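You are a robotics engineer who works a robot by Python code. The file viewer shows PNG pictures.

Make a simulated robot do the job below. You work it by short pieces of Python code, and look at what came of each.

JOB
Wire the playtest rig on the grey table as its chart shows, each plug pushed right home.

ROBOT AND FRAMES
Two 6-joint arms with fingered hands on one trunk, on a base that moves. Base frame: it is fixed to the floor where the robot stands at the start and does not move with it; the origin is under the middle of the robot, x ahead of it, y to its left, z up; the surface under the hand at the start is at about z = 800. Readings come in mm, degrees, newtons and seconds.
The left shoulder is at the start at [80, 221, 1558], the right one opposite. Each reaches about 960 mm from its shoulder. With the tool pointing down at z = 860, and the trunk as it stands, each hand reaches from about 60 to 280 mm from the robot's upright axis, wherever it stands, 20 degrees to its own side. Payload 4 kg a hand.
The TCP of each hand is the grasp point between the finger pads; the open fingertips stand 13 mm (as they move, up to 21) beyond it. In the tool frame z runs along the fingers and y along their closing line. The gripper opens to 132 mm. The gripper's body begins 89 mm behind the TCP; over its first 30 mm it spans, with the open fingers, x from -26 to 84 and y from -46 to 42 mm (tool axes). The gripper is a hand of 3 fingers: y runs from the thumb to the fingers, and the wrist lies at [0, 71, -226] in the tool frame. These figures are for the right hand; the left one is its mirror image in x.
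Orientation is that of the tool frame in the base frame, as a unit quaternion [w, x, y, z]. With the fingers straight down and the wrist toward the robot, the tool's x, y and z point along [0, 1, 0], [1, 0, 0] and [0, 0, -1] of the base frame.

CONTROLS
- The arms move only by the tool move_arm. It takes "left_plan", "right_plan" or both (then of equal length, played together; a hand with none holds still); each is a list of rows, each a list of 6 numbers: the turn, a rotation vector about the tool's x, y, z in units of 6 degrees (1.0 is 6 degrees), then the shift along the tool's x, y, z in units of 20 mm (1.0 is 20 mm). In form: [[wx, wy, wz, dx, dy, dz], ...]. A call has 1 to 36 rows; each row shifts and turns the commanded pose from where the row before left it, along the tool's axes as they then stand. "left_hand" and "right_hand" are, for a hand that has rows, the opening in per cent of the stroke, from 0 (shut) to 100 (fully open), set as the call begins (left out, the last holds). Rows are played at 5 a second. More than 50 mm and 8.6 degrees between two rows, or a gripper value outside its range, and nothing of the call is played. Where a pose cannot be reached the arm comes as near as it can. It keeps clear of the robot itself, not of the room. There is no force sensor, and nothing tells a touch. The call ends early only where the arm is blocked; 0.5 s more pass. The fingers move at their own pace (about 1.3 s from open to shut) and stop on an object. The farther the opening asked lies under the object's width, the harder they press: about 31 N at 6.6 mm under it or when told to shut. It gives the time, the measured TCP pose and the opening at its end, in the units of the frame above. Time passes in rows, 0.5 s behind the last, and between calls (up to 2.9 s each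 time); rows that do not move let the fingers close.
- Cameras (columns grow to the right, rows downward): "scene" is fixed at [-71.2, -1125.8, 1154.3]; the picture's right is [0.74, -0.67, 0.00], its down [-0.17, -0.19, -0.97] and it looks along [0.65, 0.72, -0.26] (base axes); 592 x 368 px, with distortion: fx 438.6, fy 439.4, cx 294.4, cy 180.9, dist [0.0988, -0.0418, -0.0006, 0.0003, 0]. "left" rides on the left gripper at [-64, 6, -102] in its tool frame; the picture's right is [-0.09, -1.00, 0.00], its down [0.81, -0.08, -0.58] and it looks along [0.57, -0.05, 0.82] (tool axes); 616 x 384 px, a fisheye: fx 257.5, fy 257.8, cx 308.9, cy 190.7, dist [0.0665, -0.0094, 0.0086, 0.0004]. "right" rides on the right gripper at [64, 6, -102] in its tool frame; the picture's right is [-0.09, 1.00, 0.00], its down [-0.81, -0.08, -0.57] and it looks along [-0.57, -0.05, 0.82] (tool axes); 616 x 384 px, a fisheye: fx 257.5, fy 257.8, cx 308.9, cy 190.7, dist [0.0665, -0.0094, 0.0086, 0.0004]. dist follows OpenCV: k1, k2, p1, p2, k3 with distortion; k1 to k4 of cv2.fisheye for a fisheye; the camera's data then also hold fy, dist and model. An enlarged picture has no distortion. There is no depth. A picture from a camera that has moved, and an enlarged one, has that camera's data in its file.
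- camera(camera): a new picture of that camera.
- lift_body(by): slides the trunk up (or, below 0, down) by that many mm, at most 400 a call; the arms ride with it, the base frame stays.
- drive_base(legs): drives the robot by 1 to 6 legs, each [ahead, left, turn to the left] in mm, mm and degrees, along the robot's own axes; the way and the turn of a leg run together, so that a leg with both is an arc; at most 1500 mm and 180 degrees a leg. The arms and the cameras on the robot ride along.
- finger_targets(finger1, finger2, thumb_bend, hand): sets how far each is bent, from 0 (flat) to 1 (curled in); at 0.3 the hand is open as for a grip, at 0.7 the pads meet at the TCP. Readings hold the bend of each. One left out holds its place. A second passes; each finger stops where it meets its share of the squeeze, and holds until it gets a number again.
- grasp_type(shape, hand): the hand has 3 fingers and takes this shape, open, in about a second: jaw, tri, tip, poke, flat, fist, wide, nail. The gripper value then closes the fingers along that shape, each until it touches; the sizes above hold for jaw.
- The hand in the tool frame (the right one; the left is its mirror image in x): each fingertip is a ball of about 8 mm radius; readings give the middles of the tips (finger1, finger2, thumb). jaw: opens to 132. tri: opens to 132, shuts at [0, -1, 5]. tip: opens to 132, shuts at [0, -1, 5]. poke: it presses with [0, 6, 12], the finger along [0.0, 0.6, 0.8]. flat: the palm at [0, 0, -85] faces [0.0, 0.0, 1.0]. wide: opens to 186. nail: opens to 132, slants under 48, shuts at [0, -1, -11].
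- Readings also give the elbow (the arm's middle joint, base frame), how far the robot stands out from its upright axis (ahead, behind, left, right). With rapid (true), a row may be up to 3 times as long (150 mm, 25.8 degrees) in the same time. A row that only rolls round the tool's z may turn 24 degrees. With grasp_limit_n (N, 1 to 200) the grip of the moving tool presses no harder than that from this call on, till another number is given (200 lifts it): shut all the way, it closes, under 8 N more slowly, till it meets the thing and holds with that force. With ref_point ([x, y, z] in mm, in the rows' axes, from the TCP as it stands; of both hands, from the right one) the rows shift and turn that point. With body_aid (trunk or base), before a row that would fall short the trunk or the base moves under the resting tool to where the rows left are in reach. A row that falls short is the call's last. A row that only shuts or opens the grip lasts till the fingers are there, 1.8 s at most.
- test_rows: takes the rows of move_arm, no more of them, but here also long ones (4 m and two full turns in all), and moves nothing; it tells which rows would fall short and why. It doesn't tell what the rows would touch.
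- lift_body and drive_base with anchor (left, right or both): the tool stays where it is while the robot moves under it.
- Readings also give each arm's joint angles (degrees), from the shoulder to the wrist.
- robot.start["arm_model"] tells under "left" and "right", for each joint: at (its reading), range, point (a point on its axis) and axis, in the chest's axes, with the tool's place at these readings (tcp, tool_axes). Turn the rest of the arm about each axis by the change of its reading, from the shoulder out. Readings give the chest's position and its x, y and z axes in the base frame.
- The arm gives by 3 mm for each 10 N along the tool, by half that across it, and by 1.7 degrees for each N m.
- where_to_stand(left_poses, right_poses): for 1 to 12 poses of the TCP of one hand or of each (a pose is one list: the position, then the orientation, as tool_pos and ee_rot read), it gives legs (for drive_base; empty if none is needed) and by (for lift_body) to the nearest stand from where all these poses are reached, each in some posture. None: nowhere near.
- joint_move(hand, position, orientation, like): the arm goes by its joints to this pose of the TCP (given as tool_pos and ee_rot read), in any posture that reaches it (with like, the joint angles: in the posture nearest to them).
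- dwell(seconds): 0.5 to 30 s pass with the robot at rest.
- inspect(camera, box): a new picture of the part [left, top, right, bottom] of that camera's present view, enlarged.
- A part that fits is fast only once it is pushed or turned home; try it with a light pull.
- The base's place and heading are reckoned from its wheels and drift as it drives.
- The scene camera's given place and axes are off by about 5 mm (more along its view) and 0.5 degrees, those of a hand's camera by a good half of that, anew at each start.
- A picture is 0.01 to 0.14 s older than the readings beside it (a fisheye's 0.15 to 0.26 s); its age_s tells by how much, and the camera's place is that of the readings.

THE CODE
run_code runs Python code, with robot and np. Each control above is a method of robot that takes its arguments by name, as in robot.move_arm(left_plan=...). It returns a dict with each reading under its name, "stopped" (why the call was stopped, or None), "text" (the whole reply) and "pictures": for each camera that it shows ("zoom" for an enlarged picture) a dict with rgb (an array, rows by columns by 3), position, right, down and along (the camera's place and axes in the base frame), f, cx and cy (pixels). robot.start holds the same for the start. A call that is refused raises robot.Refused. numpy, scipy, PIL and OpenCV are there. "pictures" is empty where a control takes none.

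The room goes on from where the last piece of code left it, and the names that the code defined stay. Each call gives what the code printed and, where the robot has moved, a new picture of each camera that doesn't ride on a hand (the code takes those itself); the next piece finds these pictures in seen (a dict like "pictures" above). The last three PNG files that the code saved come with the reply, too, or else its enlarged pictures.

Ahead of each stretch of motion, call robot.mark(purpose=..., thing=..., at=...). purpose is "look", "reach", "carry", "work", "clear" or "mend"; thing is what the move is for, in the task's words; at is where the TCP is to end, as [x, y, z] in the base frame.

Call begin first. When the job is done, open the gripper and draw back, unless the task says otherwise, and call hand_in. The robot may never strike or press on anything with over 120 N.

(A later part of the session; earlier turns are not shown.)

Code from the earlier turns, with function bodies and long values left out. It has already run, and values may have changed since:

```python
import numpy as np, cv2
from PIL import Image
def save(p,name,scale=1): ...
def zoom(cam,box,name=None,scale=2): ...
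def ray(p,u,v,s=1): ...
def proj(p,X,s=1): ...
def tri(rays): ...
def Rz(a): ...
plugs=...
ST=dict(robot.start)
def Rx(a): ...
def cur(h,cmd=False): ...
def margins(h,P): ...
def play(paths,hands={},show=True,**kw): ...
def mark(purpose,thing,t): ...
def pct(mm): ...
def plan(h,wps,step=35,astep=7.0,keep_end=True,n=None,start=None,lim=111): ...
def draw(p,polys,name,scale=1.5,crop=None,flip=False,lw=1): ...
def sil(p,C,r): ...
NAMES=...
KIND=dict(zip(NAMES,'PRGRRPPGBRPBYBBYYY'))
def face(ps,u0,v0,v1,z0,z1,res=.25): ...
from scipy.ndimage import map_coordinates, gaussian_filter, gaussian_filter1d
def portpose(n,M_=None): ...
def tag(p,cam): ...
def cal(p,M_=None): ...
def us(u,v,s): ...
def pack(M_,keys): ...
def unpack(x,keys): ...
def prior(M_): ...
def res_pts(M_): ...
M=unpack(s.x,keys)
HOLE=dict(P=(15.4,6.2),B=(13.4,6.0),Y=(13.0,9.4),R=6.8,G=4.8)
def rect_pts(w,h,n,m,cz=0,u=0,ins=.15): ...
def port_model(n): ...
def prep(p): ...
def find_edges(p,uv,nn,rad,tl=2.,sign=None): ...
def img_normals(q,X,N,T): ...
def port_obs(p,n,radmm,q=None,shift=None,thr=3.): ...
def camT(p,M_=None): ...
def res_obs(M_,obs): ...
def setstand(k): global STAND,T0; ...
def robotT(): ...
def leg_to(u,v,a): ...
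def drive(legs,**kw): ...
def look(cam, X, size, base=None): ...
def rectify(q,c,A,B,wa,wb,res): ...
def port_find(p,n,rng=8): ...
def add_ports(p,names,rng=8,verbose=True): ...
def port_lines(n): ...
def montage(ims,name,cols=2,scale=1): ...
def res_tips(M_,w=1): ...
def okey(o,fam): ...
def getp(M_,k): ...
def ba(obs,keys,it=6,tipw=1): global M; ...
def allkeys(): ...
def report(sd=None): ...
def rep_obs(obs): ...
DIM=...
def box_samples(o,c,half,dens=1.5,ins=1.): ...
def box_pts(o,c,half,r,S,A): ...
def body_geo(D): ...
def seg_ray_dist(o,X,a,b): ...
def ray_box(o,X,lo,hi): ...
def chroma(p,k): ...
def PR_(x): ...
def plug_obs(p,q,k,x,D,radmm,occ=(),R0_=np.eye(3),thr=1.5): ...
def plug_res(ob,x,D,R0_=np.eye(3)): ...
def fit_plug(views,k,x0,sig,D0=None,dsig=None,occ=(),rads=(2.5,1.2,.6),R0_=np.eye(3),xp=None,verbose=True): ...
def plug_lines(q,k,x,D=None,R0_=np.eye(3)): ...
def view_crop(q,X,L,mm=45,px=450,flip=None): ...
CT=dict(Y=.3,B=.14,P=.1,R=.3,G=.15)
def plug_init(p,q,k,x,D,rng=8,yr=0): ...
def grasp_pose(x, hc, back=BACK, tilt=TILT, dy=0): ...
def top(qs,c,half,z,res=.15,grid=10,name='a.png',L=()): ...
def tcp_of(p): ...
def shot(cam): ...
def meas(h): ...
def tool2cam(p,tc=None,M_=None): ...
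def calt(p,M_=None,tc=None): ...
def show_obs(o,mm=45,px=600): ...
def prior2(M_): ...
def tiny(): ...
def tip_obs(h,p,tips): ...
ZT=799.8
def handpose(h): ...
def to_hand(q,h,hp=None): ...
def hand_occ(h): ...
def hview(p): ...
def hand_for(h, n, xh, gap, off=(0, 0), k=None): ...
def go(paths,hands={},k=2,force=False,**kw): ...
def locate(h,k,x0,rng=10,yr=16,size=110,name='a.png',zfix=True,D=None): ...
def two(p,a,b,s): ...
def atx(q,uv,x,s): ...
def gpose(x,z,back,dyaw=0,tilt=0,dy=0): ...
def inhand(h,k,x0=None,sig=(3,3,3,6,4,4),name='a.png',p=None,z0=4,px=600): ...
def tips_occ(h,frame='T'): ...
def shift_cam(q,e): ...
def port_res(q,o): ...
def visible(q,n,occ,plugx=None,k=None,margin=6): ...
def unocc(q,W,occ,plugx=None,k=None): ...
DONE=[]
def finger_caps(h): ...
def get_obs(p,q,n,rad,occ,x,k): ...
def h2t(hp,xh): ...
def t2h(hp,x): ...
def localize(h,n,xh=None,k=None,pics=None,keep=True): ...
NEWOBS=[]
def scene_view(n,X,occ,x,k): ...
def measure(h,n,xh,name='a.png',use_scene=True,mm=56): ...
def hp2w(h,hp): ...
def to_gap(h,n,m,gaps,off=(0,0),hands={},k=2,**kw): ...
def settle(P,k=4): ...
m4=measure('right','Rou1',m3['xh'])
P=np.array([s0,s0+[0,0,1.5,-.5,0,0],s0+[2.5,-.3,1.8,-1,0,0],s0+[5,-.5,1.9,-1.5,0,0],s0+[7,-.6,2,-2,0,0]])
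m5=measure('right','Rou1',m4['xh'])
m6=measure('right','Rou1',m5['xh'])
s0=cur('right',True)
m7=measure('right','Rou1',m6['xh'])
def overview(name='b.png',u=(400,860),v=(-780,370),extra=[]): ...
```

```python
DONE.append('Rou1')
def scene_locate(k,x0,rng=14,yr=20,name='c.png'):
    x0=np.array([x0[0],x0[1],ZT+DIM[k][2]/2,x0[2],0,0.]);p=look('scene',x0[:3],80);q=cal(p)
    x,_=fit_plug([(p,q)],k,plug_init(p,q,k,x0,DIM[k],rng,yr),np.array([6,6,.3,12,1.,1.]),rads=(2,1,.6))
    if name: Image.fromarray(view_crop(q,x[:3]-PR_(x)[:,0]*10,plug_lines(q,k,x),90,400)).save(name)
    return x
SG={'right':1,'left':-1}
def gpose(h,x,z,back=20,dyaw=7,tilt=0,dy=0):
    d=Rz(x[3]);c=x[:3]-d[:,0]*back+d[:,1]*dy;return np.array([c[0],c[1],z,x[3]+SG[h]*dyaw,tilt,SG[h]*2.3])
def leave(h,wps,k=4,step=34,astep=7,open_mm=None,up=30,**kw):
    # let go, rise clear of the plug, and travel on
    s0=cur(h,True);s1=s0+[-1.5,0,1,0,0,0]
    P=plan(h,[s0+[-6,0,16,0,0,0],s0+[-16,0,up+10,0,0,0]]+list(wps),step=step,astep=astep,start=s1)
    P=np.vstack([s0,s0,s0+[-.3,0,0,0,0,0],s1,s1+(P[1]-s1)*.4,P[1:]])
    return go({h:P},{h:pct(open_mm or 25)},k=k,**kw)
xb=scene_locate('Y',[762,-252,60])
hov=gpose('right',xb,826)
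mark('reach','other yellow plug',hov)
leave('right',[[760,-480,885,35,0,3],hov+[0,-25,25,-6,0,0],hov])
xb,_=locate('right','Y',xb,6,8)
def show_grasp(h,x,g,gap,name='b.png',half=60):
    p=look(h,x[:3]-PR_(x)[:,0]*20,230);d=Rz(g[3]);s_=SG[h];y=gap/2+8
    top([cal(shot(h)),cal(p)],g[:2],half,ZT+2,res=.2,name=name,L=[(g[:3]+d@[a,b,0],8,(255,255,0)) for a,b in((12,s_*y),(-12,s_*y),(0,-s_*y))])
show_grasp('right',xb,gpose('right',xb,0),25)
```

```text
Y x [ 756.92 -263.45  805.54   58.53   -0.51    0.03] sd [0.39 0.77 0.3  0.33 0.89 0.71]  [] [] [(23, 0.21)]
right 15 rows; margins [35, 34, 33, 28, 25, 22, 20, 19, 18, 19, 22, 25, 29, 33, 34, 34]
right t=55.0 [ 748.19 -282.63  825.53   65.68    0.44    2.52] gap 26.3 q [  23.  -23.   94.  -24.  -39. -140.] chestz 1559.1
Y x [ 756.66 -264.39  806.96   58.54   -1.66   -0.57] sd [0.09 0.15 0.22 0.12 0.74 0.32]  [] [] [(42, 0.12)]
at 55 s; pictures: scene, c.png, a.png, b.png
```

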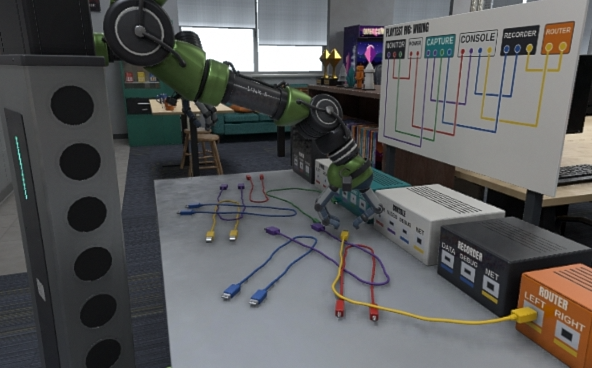

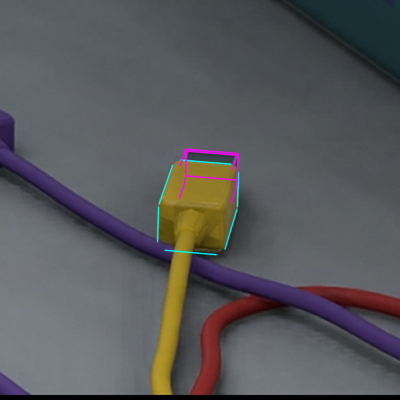

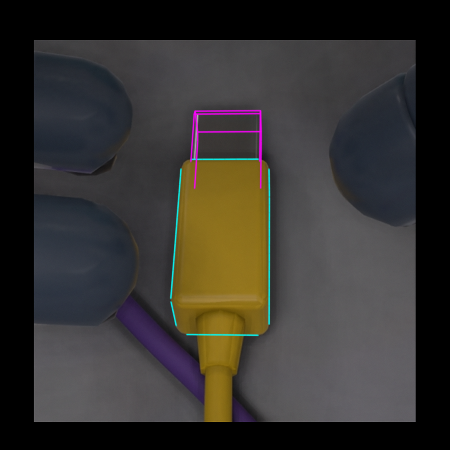

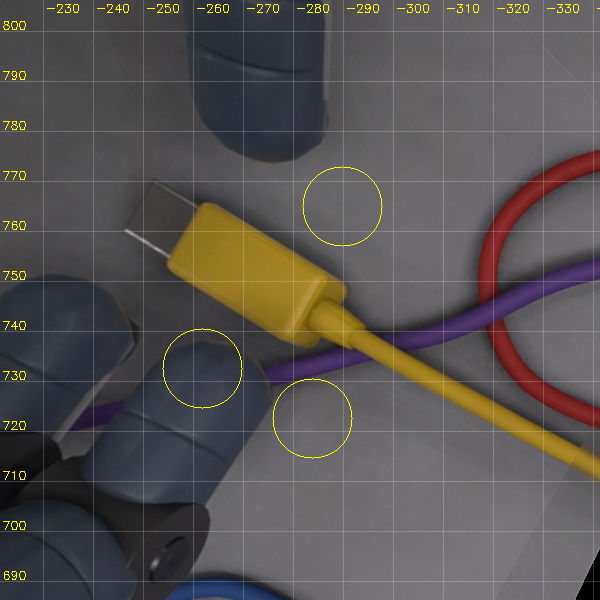

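```python
zc=xb[2]-DIM['Y'][2]/2-2.65
a=gpose('right',xb,zc+.3,back=-7,dyaw=3,dy=-1.5);b=gpose('right',xb,zc+.3,back=24,dyaw=6);c=gpose('right',xb,zc-1.2,back=20)
P=np.vstack([plan('right',[a+[0,0,14,0,0,0],a],step=11),np.linspace(a,b,5)[1:],c])
mark('reach','other yellow plug',c)
go({'right':P})
xt,ph,_=inhand('right','Y',z0=8.5,px=450)
save(look('right',cur('right')[:3],260),'b.png',1.)
```

```text
right 6 rows; margins [32, 35, 40, 45, 47, 47, 48]
right t=58.1 [ 744.73 -280.72  798.86   65.53   -0.18    1.83] gap 24.9 q [  21.  -22.   89.  -29.  -36. -134.] chestz 1557.4
Y x [16.67 -0.03  7.74 -2.65 -3.48 -1.84] sd [0.1  0.04 0.13 0.1  0.51 0.36]  [] [] [(40, 0.09)]
at 58 s; pictures: scene, a.png, b.png
```

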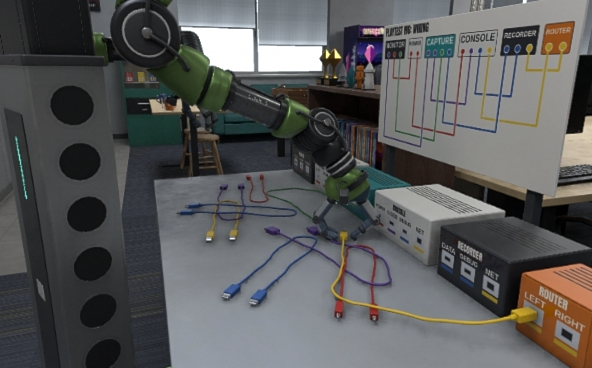

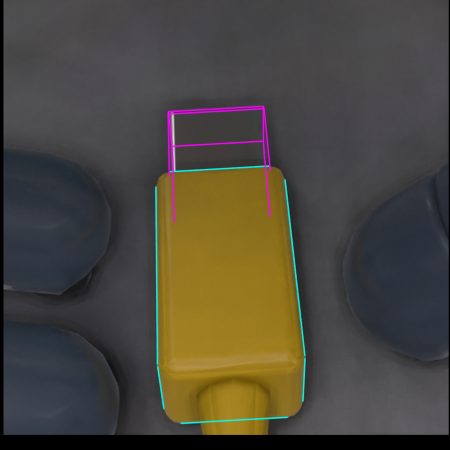

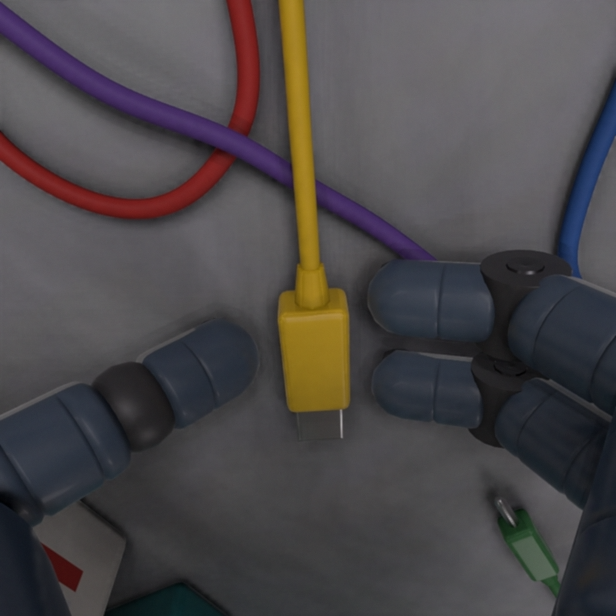

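```python
def close_lift(h,k,up=(0,0,30),f=6,z0=9,pre=None,n0=5):
    s0=cur(h,True)
    if pre is not None:
        s1=s0.copy();s1[:3]+=Rz(s0[3])@np.array(pre[:3]);s1[3]+=pre[3] if len(pre)>3 else 0
        play({h:np.array([s0,s1+[0,0,.7,0,0,0],s1])},show=False);s0=s1
    b=s0+np.r_[up,0,0,0];P=np.vstack([[s0]*(n0+1),s0+[0,0,4,0,0,0],np.linspace(s0+[0,0,12,0,0,0],b,3)])
    mark('carry',dict(Y='yellow',B='blue',P='purple',R='red',G='green')[k]+' plug',b)
    go({h:P},{h:0},k=2,grasp_limit_n=f);print(ST[h+'_fingertips'])
    return inhand(h,k,z0=z0,px=450)[0]
xh=close_lift('right','Y',pre=(-3.3,0,0,2))
ps=look('scene',cur('right')[:3]+[0,0,10],60);save(ps,'b.png',1.)
```

```text
right t=61.8 [ 743.59 -282.53  825.58   67.5    -0.42    2.08] gap 11.0 q [  22.  -24.   95.  -24.  -38. -142.] chestz 1557.3
[[11.4, 14.0, -10.2], [-12.4, 12.3, -11.9], [-0.8, -14.0, -12.1]]
Y x [24.78 -1.35  8.79 -4.53  0.51 -3.65] sd [0.3  0.23 1.16 0.47 3.09 1.33]  [] [] [(14, 0.08)]
at 62 s; pictures: scene, a.png, b.png
```

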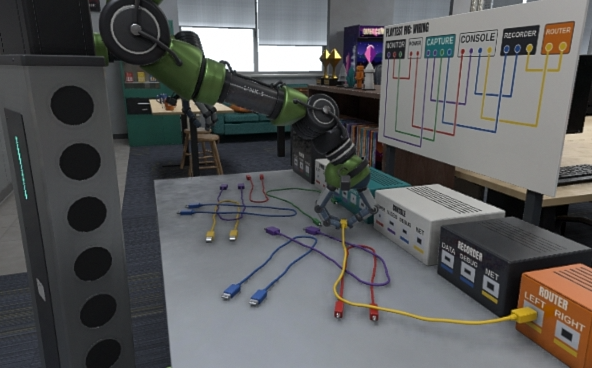

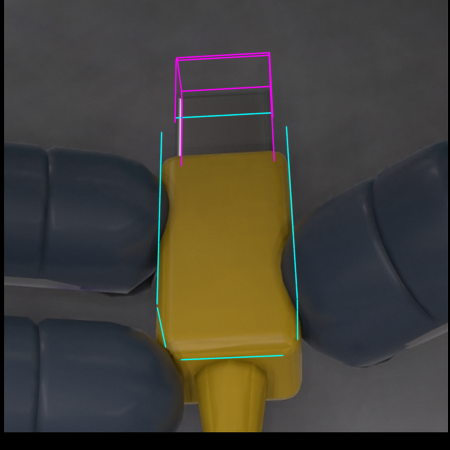

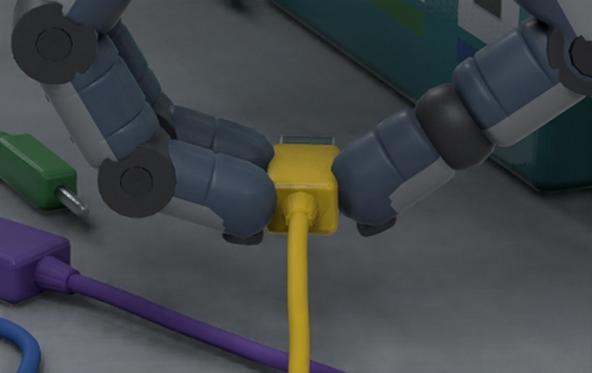

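```python
def plug_init(p,q,k,x,D,rng=8,yr=0,ys=3):
    im=chroma(p,k)['img'][...,0]*1.7;lum=prep(p).sum(2)+30;m=np.clip(im/lum/CT[k]*2-.6,0,1);best=(-1e9,x)
    ds=np.arange(-rng,rng+.1,.8);DD=np.array([[a,b,0] for a in ds for b in ds])
    for dy in np.arange(-yr,yr+.1,ys):
        y=np.array(x,float);y[3]+=dy;Rp=PR_(y);o=Rp.T@(q['position']-y[:3]);c,half,r=body_geo(D);S,A=box_samples(o,c,half);X,N,T=box_pts(o,c,half,r,S,A)
        Xs=np.vstack([X-N*1.,X-N*3,X+N*1.2]);w=np.r_[np.ones(len(X))*.6,np.ones(len(X))*.4,-np.ones(len(X))];W=y[:3]+Xs@Rp.T
        uv=proj(q,(W[None]+DD[:,None]).reshape(-1,3));s=map_coordinates(m,[uv[:,1],uv[:,0]],order=1).reshape(len(DD),-1)@w/len(X);i=s.argmax()
        if s[i]>best[0]: y[:3]+=DD[i];best=(s[i],y)
    return best[1]
xh=inhand('right','Y',z0=9,px=450,name='c.png')[0]
def carry(h,n,xh,wps,gap=9,f=12,step=30,**kw):
    pre=hand_for(h,n,xh,gap);P=plan(h,list(wps)+[hand_for(h,n,xh,gap+28)+[0,0,6,0,0,0],pre],step=step,astep=6.5)
    mark('carry',dict(Y='yellow',B='blue',P='purple',R='red',G='green')[KIND[n]]+' plug',pre)
    go({h:P},{h:0},grasp_limit_n=f,**kw)
    xh=inhand(h,KIND[n],xh,name=None,z0=xh[2])[0]
    return measure(h,n,xh)
m=carry('right','Con4',xh,[[735,-330,865,45,0,3],[735,-400,860,15,0,3]])
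```

```text
Y x [19.1  -0.95  8.09 -4.5  -2.82 -3.93] sd [0.13 0.06 0.15 0.13 0.55 0.49]  [] [] [(26, 0.13)]
right 13 rows; margins [31, 33, 36, 39, 41, 42, 43, 44, 46, 47, 49, 52, 52, 52]
right t=64.9 [ 798.24 -414.69  829.64    4.61    3.19    3.89] gap 9.9 q [ 43.  -8.  84. -36. -62. -99.] chestz 1558.4
Y x [19.25 -1.22  8.4  -5.16 -2.4  -4.9 ] sd [0.27 0.05 0.24 0.13 0.96 0.57]  [] [] [(25, 0.15)]
loc [-1.15  0.09 -0.89  0.07  0.05  0.03] sd [0.07 0.07 0.09] [('Con4', 10, 0.06), ('Con1', 20, 0.1), ('Con4', 7, 0.12), ('Rec2', 36, 0.06)]
Y x [ 815.93 -414.93  838.19   -0.53    1.21   -0.67] sd [0.09 0.05 0.12 0.16 0.39 0.35]  [] [] [(21, 0.18), (14, 0.08)]
tip-port (hand cam only) [-5.38 -0.68 -1.08] [-0.65  1.3  -1.11]  both [-5.61 -0.63 -0.86] [-0.53  1.21 -0.67] front gap 17.60 scene shift [0.28 0.64]
in hand [19.26 -1.21  8.49 -5.07 -1.57 -4.9 ] gap 9.9
at 65 s; pictures: scene, c.png, a.png
```

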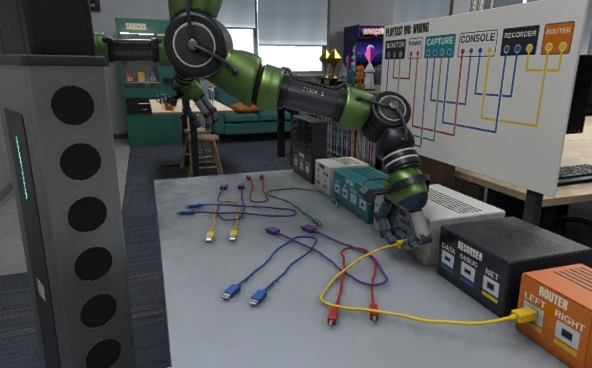

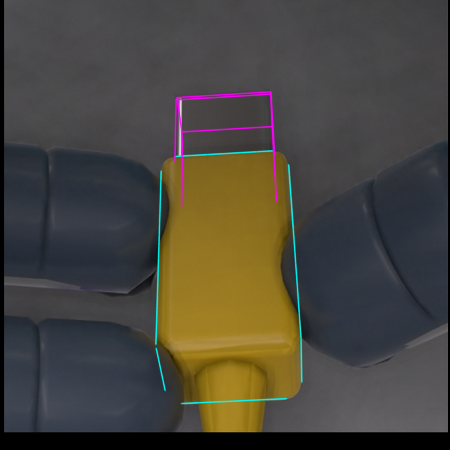

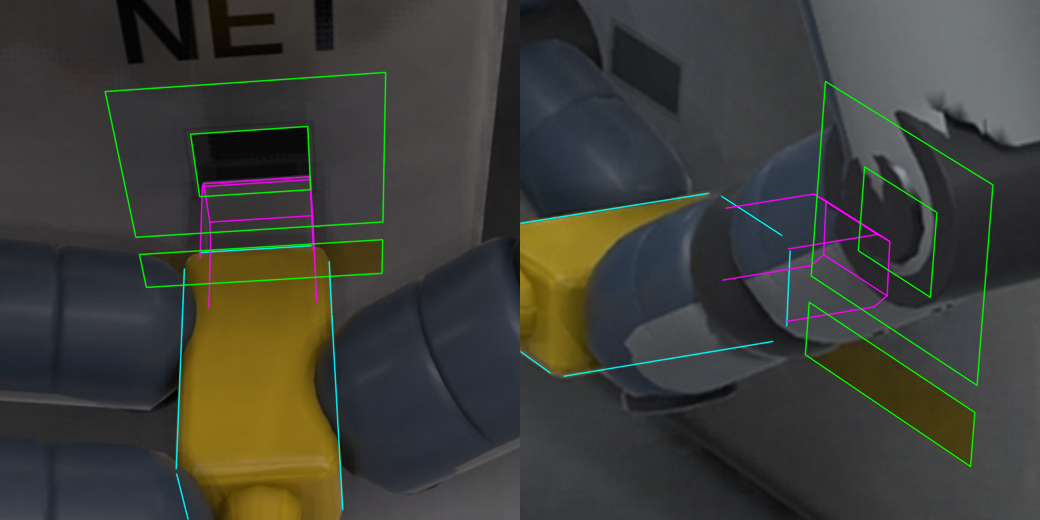

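```python
COL=dict(Y='yellow',B='blue',P='purple',R='red',G='green')
def align(h,n,m,gap=1.5,tol=(.45,.55),tries=3,off=(0,0)):
    mark('work',COL[KIND[n]]+' plug into '+n,hand_for(h,n,m['xh'],-DIM[KIND[n]][4]))
    for i in range(tries):
        g=gap if i==0 else max(.5,min(gap,-m['rel'][0]-.3))
        to_gap(h,n,m,[g] if -m['rel'][0]<7 else [(g-m['rel'][0])/2-1,g],off=off,k=4)
        m=measure(h,n,m['xh'])
        if abs(m['rel'][1]-off[0])<tol[0] and abs(m['rel'][2]-off[1])<tol[1]: return m,True
    return m,False
def push(h,n,m,over=5.,dz=1.5,dyaw=0,f=20,upto=None):
    L=DIM[KIND[n]][4];s0=hp2w(h,m['hp']);c0=cur(h,True);m['off']=s0-c0
    a=hand_for(h,n,m['xh'],0.);a[3:]=s0[3:];a[1:3]=s0[1:3]-m['rel'][1:]*.8;a[0]=s0[0]-m['rel'][0]
    tot=(L+over) if upto is None else upto;ds=np.linspace(0,tot,int(np.ceil(tot/3))+1)[1:]
    P=np.array([s0]+[a+[d,0,dz*np.clip((d-3)/5,0,1),dyaw*np.clip((d-4)/(L-4),0,1),0,0] for d in ds])-s0+c0
    play({h:settle(P)},{h:0},grasp_limit_n=f)
    m2=measure(h,n,m['xh']);m2['off']=m['off'];print('deflection',(hp2w(h,m2['hp'])-cur(h,True)-m['off']));return m2
m,ok=align('right','Con4',m)
if ok: m=push('right','Con4',m,dyaw=2)
```

```text
right t=66.0 [ 799.57 -414.3   832.3     5.04    2.22    4.75] gap 9.9 q [  43.   -8.   84.  -35.  -63. -101.] chestz 1558.4
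loc [ 1.47  0.72 -1.38  0.13 -0.07  0.09] sd [0.1  0.41 0.15] [('Con1', 18, 0.1), ('Rec2', 29, 0.08)]
Y x [ 820.08 -413.84  840.02    0.09    0.25    0.24] sd [0.08 0.04 0.11 0.14 0.32 0.32]  [] [] [(23, 0.19), (18, 0.08)]
tip-port (hand cam only) [-1.42  0.56  0.58] [ 0.06 -0.16  0.24]  both [-1.45  0.58  0.77] [0.09 0.25 0.24] front gap 13.45 scene shift [0.26 0.62]
in hand [19.29 -1.19  8.46 -5.   -1.62 -4.82] gap 9.9
right t=67.3 [ 798.73 -413.58  830.35    5.13    2.01    4.43] gap 10.0 q [  42.   -7.   83.  -36.  -63. -100.] chestz 1558.4
Traceback (most recent call last):
  File "code65", line 8, in align
    m=measure(h,n,m['xh'])
  File "code51", line 75, in measure
    e=localize(h,n,xh,k,[p]);q=shift_cam(cal(p),e);qh=hview(p)
  File "code51", line 58, in localize
    s=least_squares(f,e);e=s.x
  File "code51", line 56, in f
    r=np.concatenate([port_res(qq[id(o['p'])],o)/np.maximum(.5,o['sc']*(rad*.15 if o['n'][:3]==n[:3] else .3)) for o in obs]);r=np.sign(r)*np.sqrt(np.log1p(r*r))
ValueError: need at least one array to concatenate
at 67 s; pictures: scene, a.png
```

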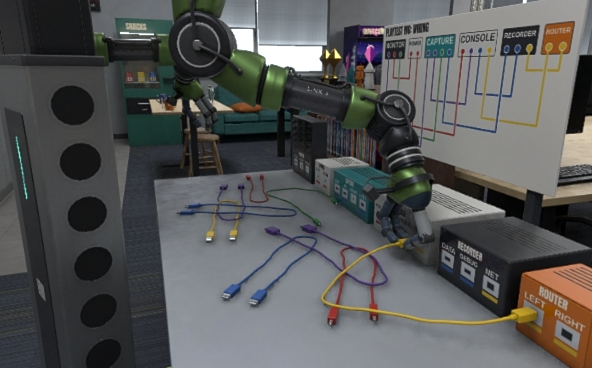

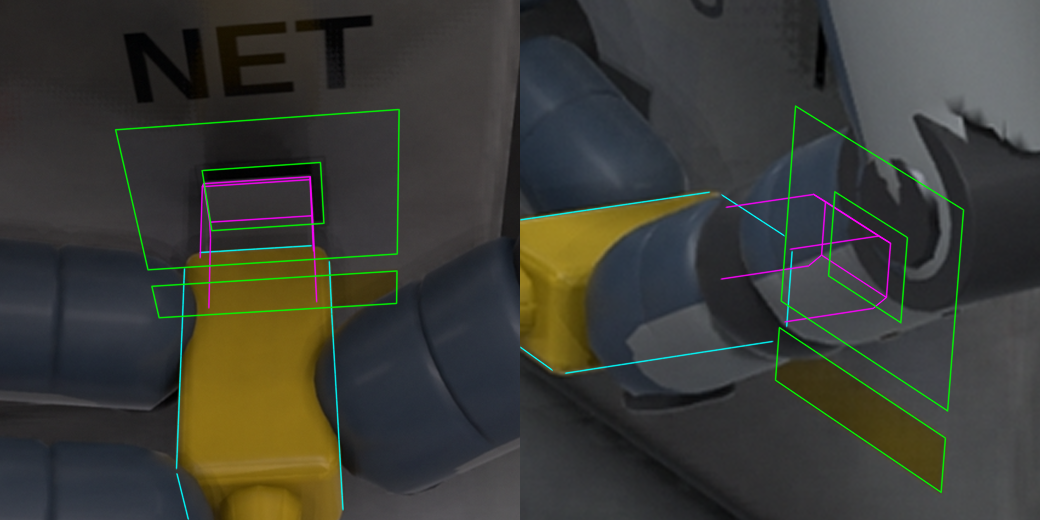

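```python
LAB={}
_pm={}
def port_model(n):
    k=KIND[n]
    if k not in _pm:
        A=rect_pts(30,22,11,8,ins=.06);B=rect_pts(30,6,11,3,cz=-17,ins=.06)
        for i in range(len(B[0])):
            if B[1][i,1]: B[0][i,2]=-17+(B[0][i,2]+17)*.6
        if k in'RG':
            t=np.linspace(0,2*np.pi,16,endpoint=False);N=np.stack([0*t,np.cos(t),np.sin(t)],1);C=(N*HOLE[k]/2+[-.35,0,0],N)
        else: C=rect_pts(*HOLE[k],7,4,u=-.35,ins=.15)
        _pm[k]=(np.vstack([A[0],B[0],C[0]]),np.vstack([A[1],B[1],C[1]]),np.r_[[0]*len(A[0]),[1]*len(B[0]),[2]*len(C[0])])
    X,N,part=_pm[k]
    if n in LAB: return np.vstack([X,LAB[n][0]]),np.vstack([N,LAB[n][1]]),np.r_[part,[4]*len(LAB[n][0])]
    return X,N,part
def port_obs(p,n,radmm,q=None,shift=None,thr=1.2):
    q=q or cal(p);c,Rb=portpose(n);X,N,part=port_model(n);T=np.cross(N,[1,0,0])
    uv,nn=img_normals(q,c+X@Rb.T,N@Rb.T,T@Rb.T)
    if shift is not None: uv=uv+shift
    sc=np.abs(((proj(q,c+(X+N)@Rb.T)-proj(q,c+X@Rb.T))*nn).sum(1));ms=np.median(sc);white=n[:3] in('Pow','Con')
    rad=max(1.5,radmm*ms);sg=np.where((part==2)|(part==4),1,np.where((part==0)&(not white),-1,0))
    d,g=find_edges(p,uv,nn,rad,tl=max(1,.4*ms),sign=sg);ok=g>thr
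    if white:
        i=part==0;ch=p.setdefault('wb',{})
        if 'img' not in ch: ch['img']=np.stack([gaussian_filter(prep(p)@np.array([-.5,-.5,1],np.float32),1.2)]*3,-1)
        d[i],g0=find_edges(ch,uv[i],nn[i],rad,tl=max(2,1.2*ms),sign=-np.ones(i.sum()));ok[i]=(g0>.8)&(p['cam']!='scene')
    return dict(p=p,n=n,X=X[ok],N=N[ok],part=part[ok],m=(uv+d[:,None]*nn)[ok],nn=nn[ok],d=d[ok],sc=sc[ok])
def learn_label(n,q,occ,x,k):
    c,Rb=portpose(n);res=.1;cz=27;im=gaussian_filter(rectify(q,c+[0,0,cz],Rb[:,1],Rb[:,2],24,15,res).astype(float).mean(2),2.)
    gz,gv=np.gradient(im);g=np.hypot(gz,gv);I,J=np.mgrid[4:im.shape[0]-4,4:im.shape[1]-4];I=I.ravel();J=J.ravel();g0=g[I,J]
    nz=gz[I,J]/(g0+1e-9);nv=gv[I,J]/(g0+1e-9);a=map_coordinates(g,[I-nz,J-nv],order=1);b=map_coordinates(g,[I+nz,J+nv],order=1)
    ok=(g0>a)&(g0>=b)&(g0>.4*np.percentile(g0,99));d=.5*(a-b)/np.minimum(a-2*g0+b,-1e-9)
    X=np.stack([0*d,(J+d*nv)*res-24,(I+d*nz)*res-15+cz],1)[ok];N=np.stack([0*d,nv,nz],1)[ok];W=c+X@Rb.T;uv=proj(q,W);h,w=q['rgb'].shape[:2]
    ok=(uv[:,0]>6)&(uv[:,0]<w-6)&(uv[:,1]>6)&(uv[:,1]<h-6)&unocc(q,W,[(a_,b_,r+2) for a_,b_,r in occ],x,k)&(X[:,2]>13)&(X[:,2]<41)&(np.abs(N[:,1:]).max(1)>.93)
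    X=X[ok];N=N[ok];i=np.random.RandomState(0).permutation(len(X))[:50];LAB[n]=(X[i],N[i]);print('label points',len(i))
def port_find(p,n,rng=8):
    q=cal(p);c,Rb=portpose(n);res=.2;W=44+rng
    im=gaussian_filter(rectify(q,c,Rb[:,1],Rb[:,2],W,W,res).astype(float),(1.5,1.5,0))
    gv=np.minimum(np.linalg.norm(np.gradient(im,axis=1),axis=2),4);gz=np.minimum(np.linalg.norm(np.gradient(im,axis=0),axis=2),4)
    X,N,part=port_model(n);k=int(rng/res);sc=np.zeros((2*k+1,2*k+1));ok=p.get('vis',{}).get(n);ok=np.ones(len(X),bool) if ok is None else ok
    for x,nn,pt in zip(X[ok],N[ok],part[ok]):
        i=int(round((x[2]+W)/res));j=int(round((x[1]+W)/res))
        sc+=(abs(nn[1])*gv[i-k:i+k+1,j-k:j+k+1]+abs(nn[2])*gz[i-k:i+k+1,j-k:j+k+1])*(2 if pt==2 else 1)
    i,j=np.unravel_index(sc.argmax(),sc.shape);d=np.array([0,(j-k)*res,(i-k)*res])
    return d,proj(q,c+Rb@d)[0]-proj(q,c)[0]
_loc0=localize
def localize(h,n,xh=None,k=None,pics=None,keep=True):
    x=h2t(handpose(h),xh);occ=finger_caps(h);p=pics[0];p['vis']={n:visible(cal(p),n,[(a,b,r+1) for a,b,r in occ],x,k)}
    e=_loc0(h,n,xh,k,pics,keep and n not in LAB)
    if n not in LAB: learn_label(n,shift_cam(cal(p),e),[(a+e[:3],b+e[:3],r) for a,b,r in occ],np.r_[x[:3]+e[:3],x[3:]],k)
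    return e
NEWOBS.clear()
learn_label('Con4',m['q'],finger_caps('right'),m['x'],'Y')
m=measure('right','Con4',m['xh'])
```

```text
label points 50
loc [ 2.39 -0.68 -0.34  0.02  0.03  0.03] sd [0.05 0.02 0.04] [('Con4', 79, 0.08), ('Con1', 40, 0.16), ('Con4', 66, 0.21), ('Rec2', 60, 0.1)]
Y x [ 820.34 -414.45  838.85    0.04    0.03   -0.45] sd [0.08 0.04 0.11 0.15 0.34 0.34]  [] [] [(23, 0.12), (15, 0.15)]
tip-port (hand cam only) [-1.22 -0.05 -0.44] [ 0.03 -0.06 -0.58]  both [-1.19 -0.04 -0.44] [ 0.04  0.03 -0.45] front gap 13.19 scene shift [0.31 0.68]
in hand [19.43 -1.23  8.29 -5.11 -1.55 -5.06] gap 10.0
at 67 s; pictures: a.png
```

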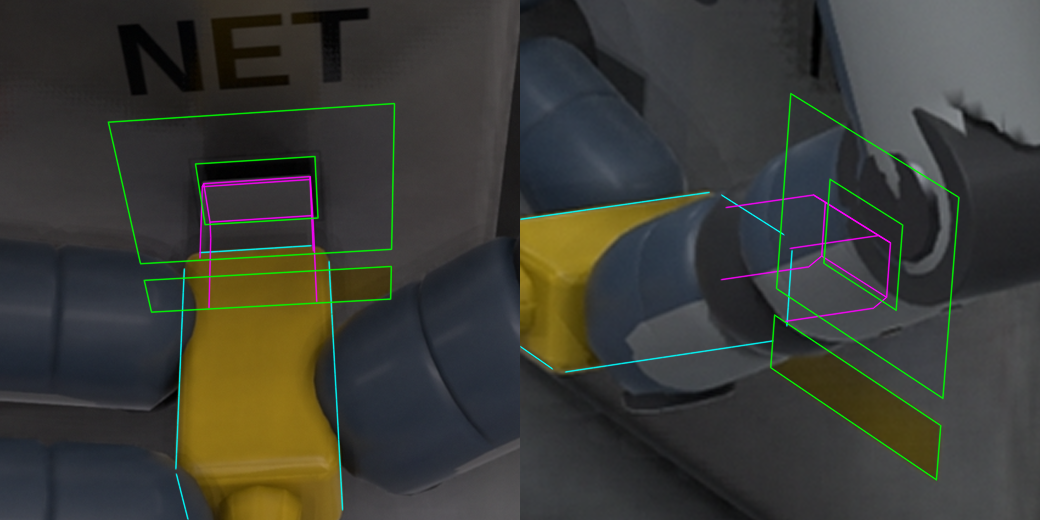

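```python
m=push('right','Con4',m,dyaw=2)
```

```text
right t=69.4 [ 810.39 -414.93  833.16    6.92    1.59    4.57] gap 10.0 q [  42.   -6.   82.  -35.  -63. -102.] chestz 1557.1
loc [ 0.55  0.5  -2.44  0.1   0.01  0.1 ] sd [0.05 0.02 0.05] [('Con4', 55, 0.15), ('Con1', 39, 0.13), ('Con4', 46, 0.34), ('Rec1', 18, 0.03), ('Rec2', 49, 0.06)]
Y x [ 829.43 -414.32  839.53    0.37   -1.85   -1.13] sd [0.09 0.05 0.12 0.17 0.33 0.46]  [] [] [(17, 0.15), (18, 0.15)]
tip-port (hand cam only) [ 8.09  0.11 -0.27] [ 0.23 -1.46 -1.55]  both [ 7.89  0.14 -0.16] [ 0.37 -1.85 -1.13] front gap 4.10 scene shift [0.33 0.66]
in hand [18.6  -1.44  8.44 -6.78 -2.88 -5.95] gap 10.0
deflection [-8.36 -0.2  -1.14 -0.14 -0.39  0.22]
at 69 s; pictures: scene, a.png
```

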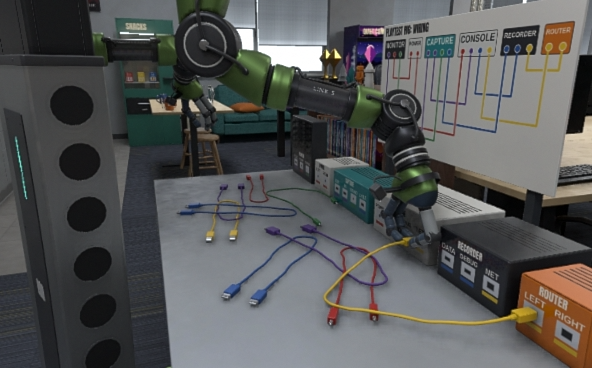

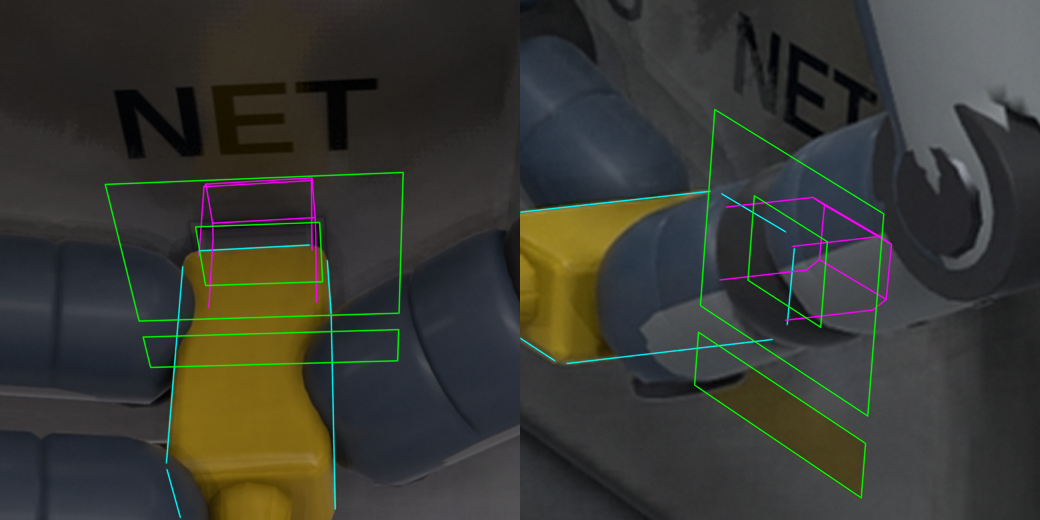

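```python
print(ST['chest position'],ST['chest axes'],ST['robot x, y, heading'],ST['right_fingertips'],hp2w('right',m['hp']),cur('right',True))
ps=look('scene',m['x'][:3]+[0,-10,40],110);draw(cal(ps),sum([port_lines(n) for n in NAMES[9:15]],[]),'a.png',1.7)
p=look('right',m['x'][:3]+[0,0,20],380);save(p,'b.png',1.4)
```

```text
[264.0, -223.0, 1557.1] [[1.0, 0.0048, 0.0008], [-0.0048, 1.0, -0.0001], [-0.0008, 0.0001, 1.0]] [262.8, -222.2, 0.1] [[11.4, 14.0, -10.2], [-12.4, 12.3, -11.9], [-0.1, -11.6, -12.2]] [ 810.94 -414.42  830.72    7.02    1.59    4.67] [ 816.2  -414.58  833.      7.14    1.7     4.26]
at 69 s; pictures: a.png, b.png
```

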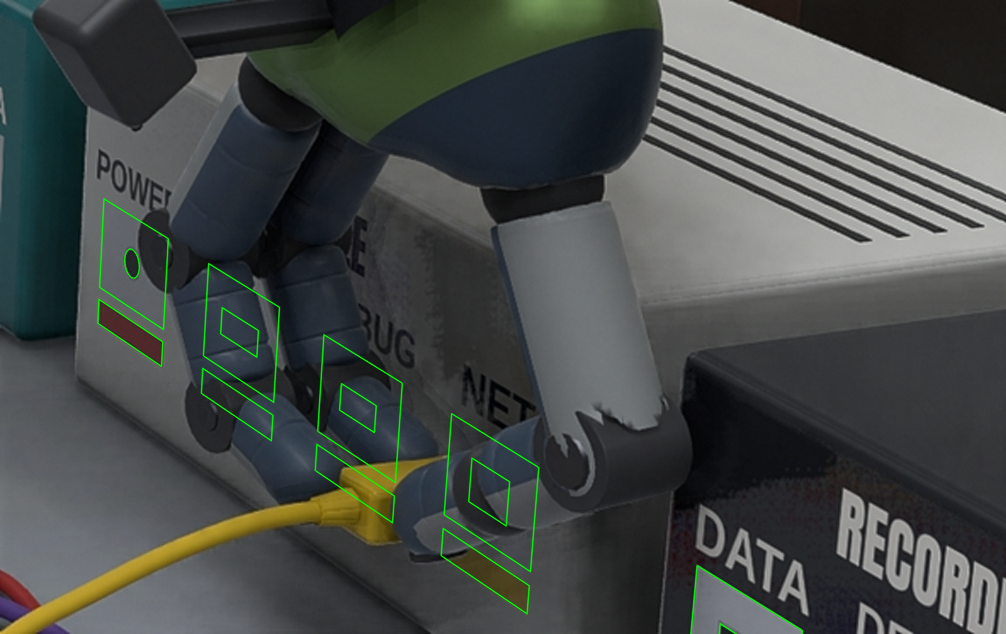

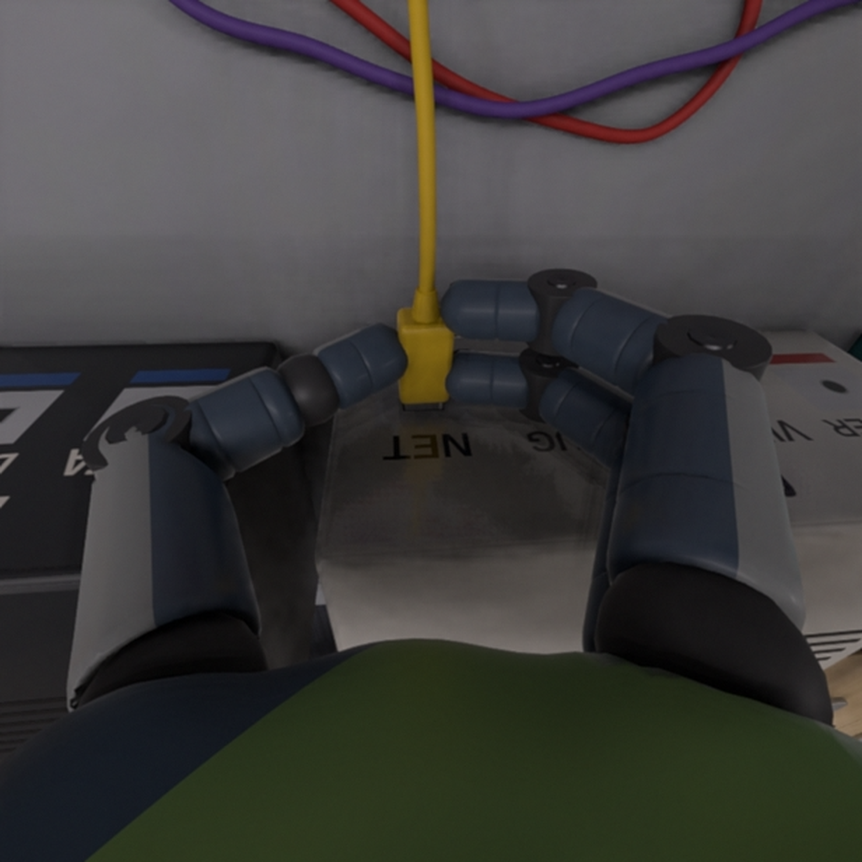

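```python
def press(h,n,m,d,dz=0,dy=0,dyaw=0,f=25):
    s0=cur(h,True);k=int(np.ceil(abs(d)/2.5));P=np.array([s0]+[s0+np.array([d,dy,dz,dyaw,0,0])*(i+1)/k for i in range(k)])
    play({h:settle(P)},{h:0},grasp_limit_n=f)
    m2=measure(h,n,m['xh']);m2['off']=m['off'];print('deflection',(hp2w(h,m2['hp'])-cur(h,True)-m['off']),'chest',np.array(ST['chest axes'][0])*1000);return m2
m=press('right','Con4',m,4.5,dz=-.5)
```

```text
right t=70.7 [ 814.48 -414.9   831.03    6.96    1.48    4.62] gap 9.7 q [  42.   -5.   81.  -35.  -63. -102.] chestz 1557.2
loc [ 0.63  0.65 -0.55  0.09 -0.08  0.03] sd [0.04 0.02 0.04] [('Con4', 59, 0.11), ('Con1', 47, 0.14), ('Con4', 44, 0.23), ('Rec1', 30, 0.05), ('Rec2', 53, 0.03)]
Y x [ 833.53 -414.27  839.43    0.05   -1.93   -1.87] sd [0.08 0.05 0.12 0.16 0.35 0.41]  [] [] [(19, 0.09), (15, 0.15)]
tip-port (hand cam only) [12.23  0.09 -0.32] [-0.09 -1.25 -2.31]  both [11.99  0.12 -0.27] [ 0.05 -1.93 -1.87] front gap 0.00 scene shift [0.25 0.64]
in hand [18.51 -1.53  8.6  -7.08 -2.92 -6.73] gap 9.7
deflection [-8.69 -0.01 -0.89 -0.17 -0.41  0.25] chest [1000.     4.8    0.9]
at 71 s; pictures: scene, a.png
```

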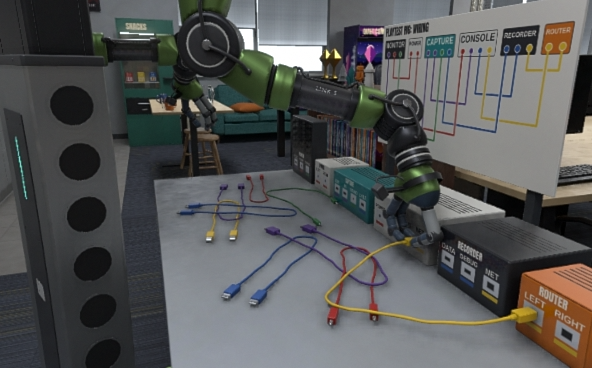

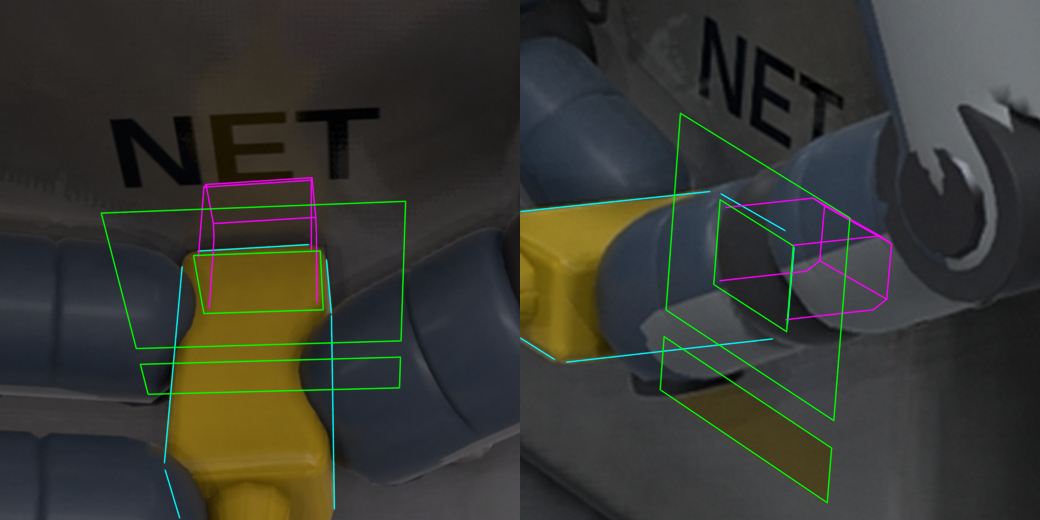

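```python
def pulltest(h,n,m,last=1.5,pull=1.5):
    s0=cur(h,True);df=hp2w(h,m['hp'])-s0-m['off'];e=s0+np.r_[df[0]-pull,df[1],df[2],0,0,0]
    a=s0+[last,0,0,0,0,0];P=np.vstack([s0]+([a,a] if last else [])+[np.linspace(a,e,4)[1:]])
    play({h:settle(P)})
    m2=measure(h,n,m['xh']);m2['off']=m['off'];print('deflection',(hp2w(h,m2['hp'])-cur(h,True)-m['off']));return m2
m=pulltest('right','Con4',m)
ov=overview()
```

```text
right t=72.6 [ 815.02 -415.01  831.52    6.99    1.82    4.59] gap 9.7 q [  42.   -6.   82.  -35.  -63. -102.] chestz 1558.4
loc [-0.76  0.92 -0.91  0.03 -0.05  0.09] sd [0.04 0.02 0.04] [('Con4', 62, 0.1), ('Con1', 46, 0.14), ('Con4', 47, 0.19), ('Rec1', 27, 0.06), ('Rec2', 52, 0.05)]
Y x [ 833.51 -414.22  839.43    0.11   -1.88   -1.98] sd [0.08 0.05 0.12 0.16 0.34 0.41]  [] [] [(19, 0.13), (16, 0.16)]
tip-port (hand cam only) [12.26  0.13 -0.35] [-0.09 -1.16 -2.58]  both [11.97  0.19 -0.26] [ 0.11 -1.88 -1.98] front gap 0.02 scene shift [0.25 0.65]
in hand [19.37 -1.78  8.37 -7.11 -3.18 -6.79] gap 9.7
deflection [ 0.64  0.15  0.13 -0.08 -0.11  0.17]
at 73 s; pictures: scene, a.png, b.png
```

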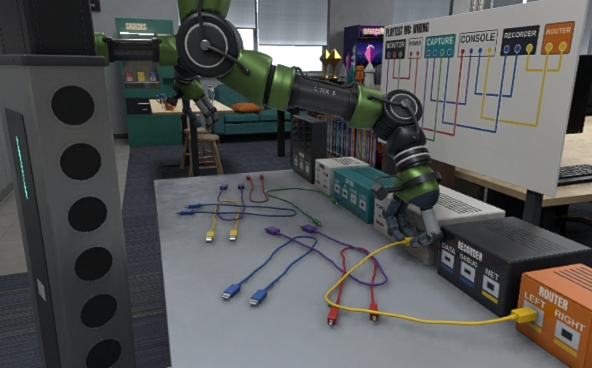

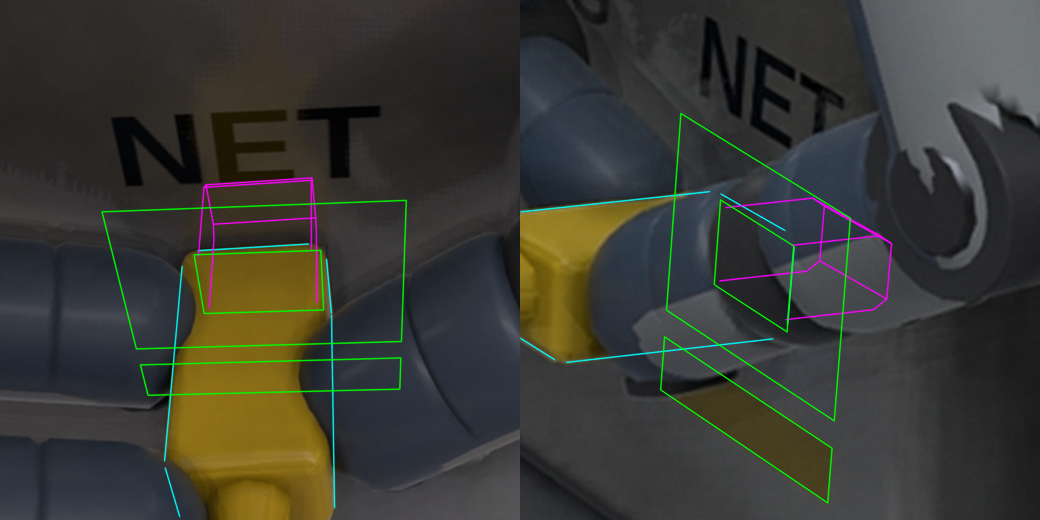

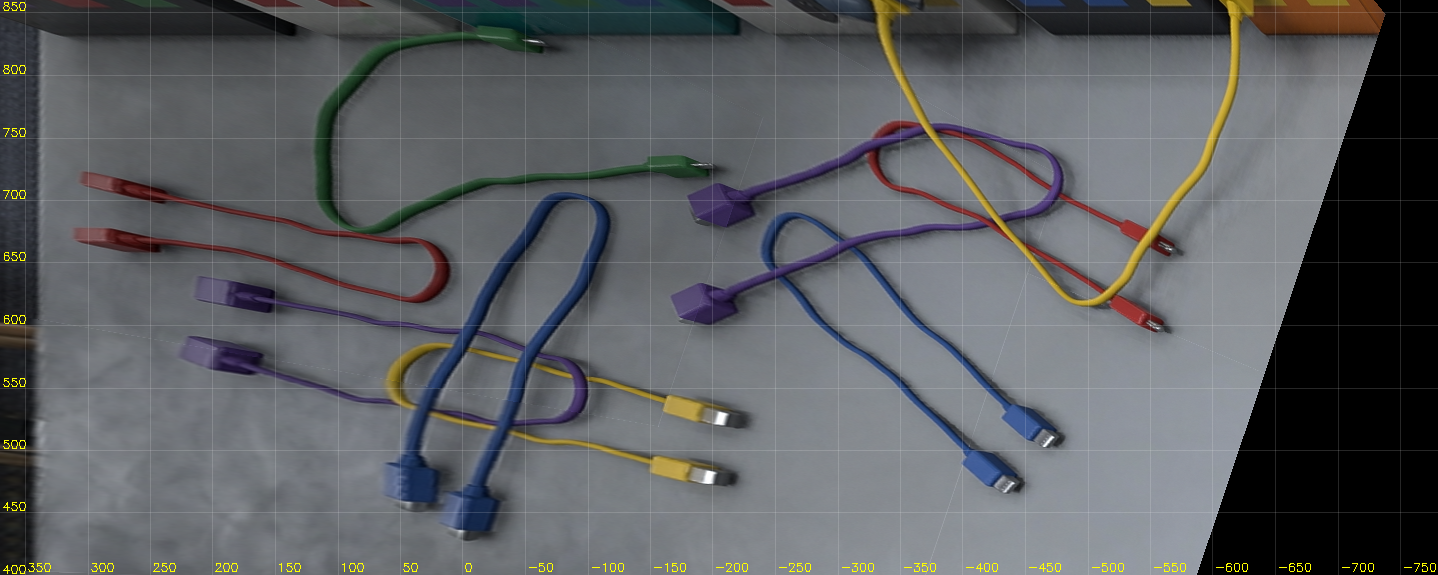

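```python
DONE.append('Con4')
X=m['x'][:3]+[-38,36,14]
pa=look('right',X,130);qa=shift_cam(cal(pa),m['e']);pb=look('scene',X,80);qb=cal(pb);qb['cx']+=.25;qb['cy']+=.65
ia=view_crop(qa,X,[([X],(255,255,0))],50,500,flip=False);ib=view_crop(qb,X,[([X],(255,255,0))],50,500)
montage([ia,ib],'a.png')
def uncrop(q,X,uv,mm=50,px=500):
    c=proj(q,X)[0];s=px/(mm*q['f']/np.linalg.norm(X-q['position']));return ray(q,*(c+(np.array(uv)-px/2)/s))
```

```text
at 73 s; pictures: a.png
```

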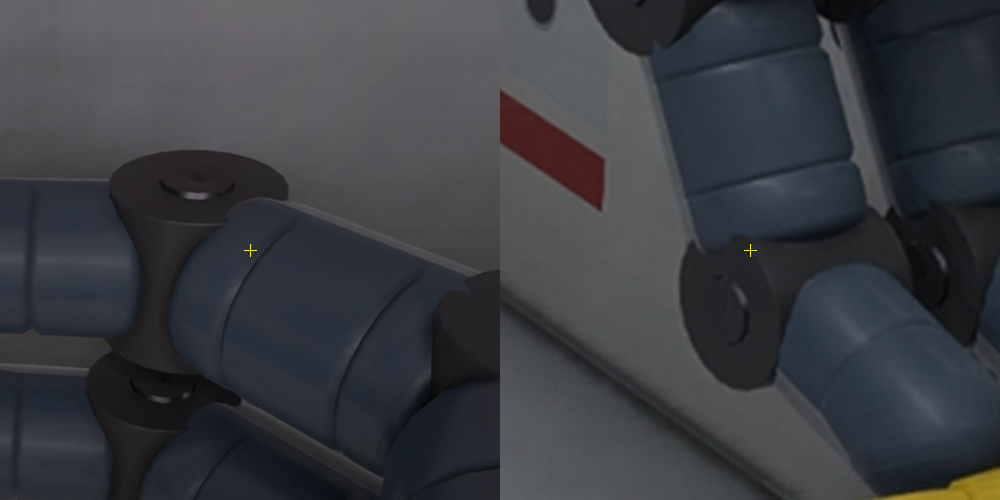

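```python
Xd,er=tri([uncrop(qa,X,(198,183)),uncrop(qb,X,(228,313))]);print(Xd,er)
print('rel. plug',PR_(m['x']).T@(Xd-m['x'][:3]),'in hand',m['hp'][1].T@(Xd-m['hp'][0]),'radius',89/10*np.linalg.norm(Xd-qa['position'])/np.linalg.norm(X-qa['position']))
print(M['he'],M['zp']);print(robotT())
for k_,(u,v,y) in plugs.items(): print(k_,[round(margins(h,[[u,v,798,y+7*SG[h],0,0]])[0][1]) for h in('left','right')],end='; ')
tiny()
```

```text
[ 790.69 -382.83  849.24] [0.02, 0.02]
rel. plug [-43.06  31.17   9.48] in hand [-19.01  35.32  16.47] radius 8.849286233821225
{'left': array([ 1.15,  2.84,  2.41, -0.05,  0.23, -0.16]), 'right': array([ 1.33,  3.39, -2.02,  0.08,  0.1 , -0.1 ]), 'scene': array([-8.79, -0.28, -1.67, -0.22,  0.05,  0.12])} [839.3]
[327.28 -93.98  23.62]
Y1a [-8, 11]; Y1b [-6, -20]; Ga [13, 15]; Gb [11, 19]; R1a [17, -52]; R1b [-8, -67]; B1a [37, 21]; B1b [42, 25]; Y2a [19, 18]; Y2b [13, 27]; P1a [10, 21]; P1b [10, 15]; P2a [-75, 11]; P2b [-4, 8]; R2a [-162, 12]; R2b [-136, 13]; B2a [-50, 11]; B2b [-24, 9];
at 73 s; pictures: t.png
```

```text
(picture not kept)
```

```python
DIM['B'][:4]=[27.7,15.8,9.8,1.6];DIM['P'][:4]=[27.7,19.6,10.8,1.6];DIM['R'][:4]=[27.7,11.7,11.7,1.6];DIM['G'][:4]=[27.7,9.7,9.7,1.6]
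xb=scene_locate('B',[512,-460,-135])
hov=gpose('right',xb,826);print(hov)
mark('reach','blue plug',hov)
leave('right',[[700,-470,900,-40,0,3],[600,-480,880,-95,0,3],hov+[8,-3,22,8,0,0],hov],open_mm=26)
xb,_=locate('right','B',xb,6,8)
```

```text
B x [ 511.89 -466.63  804.56 -129.38    0.6     1.79] sd [0.18 0.54 0.3  0.37 0.39 0.69]  [] [] [(33, 0.3)]
[ 524.58 -451.17  826.   -122.38    0.      2.3 ]
right 22 rows; margins [51, 49, 46, 42, 38, 35, 32, 28, 25, 22, 19, 17, 14, 12, 10, 8, 7, 6, 6, 8, 9, 10, 10]
right t=79.6 [ 523.7  -451.37  826.37 -122.18   -0.06    2.33] gap 25.4 q [  93.  -18.   91.  -22. -104.  -36.] chestz 1557.1
B x [ 509.91 -468.93  803.92 -130.15   -0.39    0.08] sd [0.07 0.09 0.16 0.1  0.52 0.46]  [] [] [(44, 0.1)]
at 80 s; pictures: scene, c.png, a.png
```

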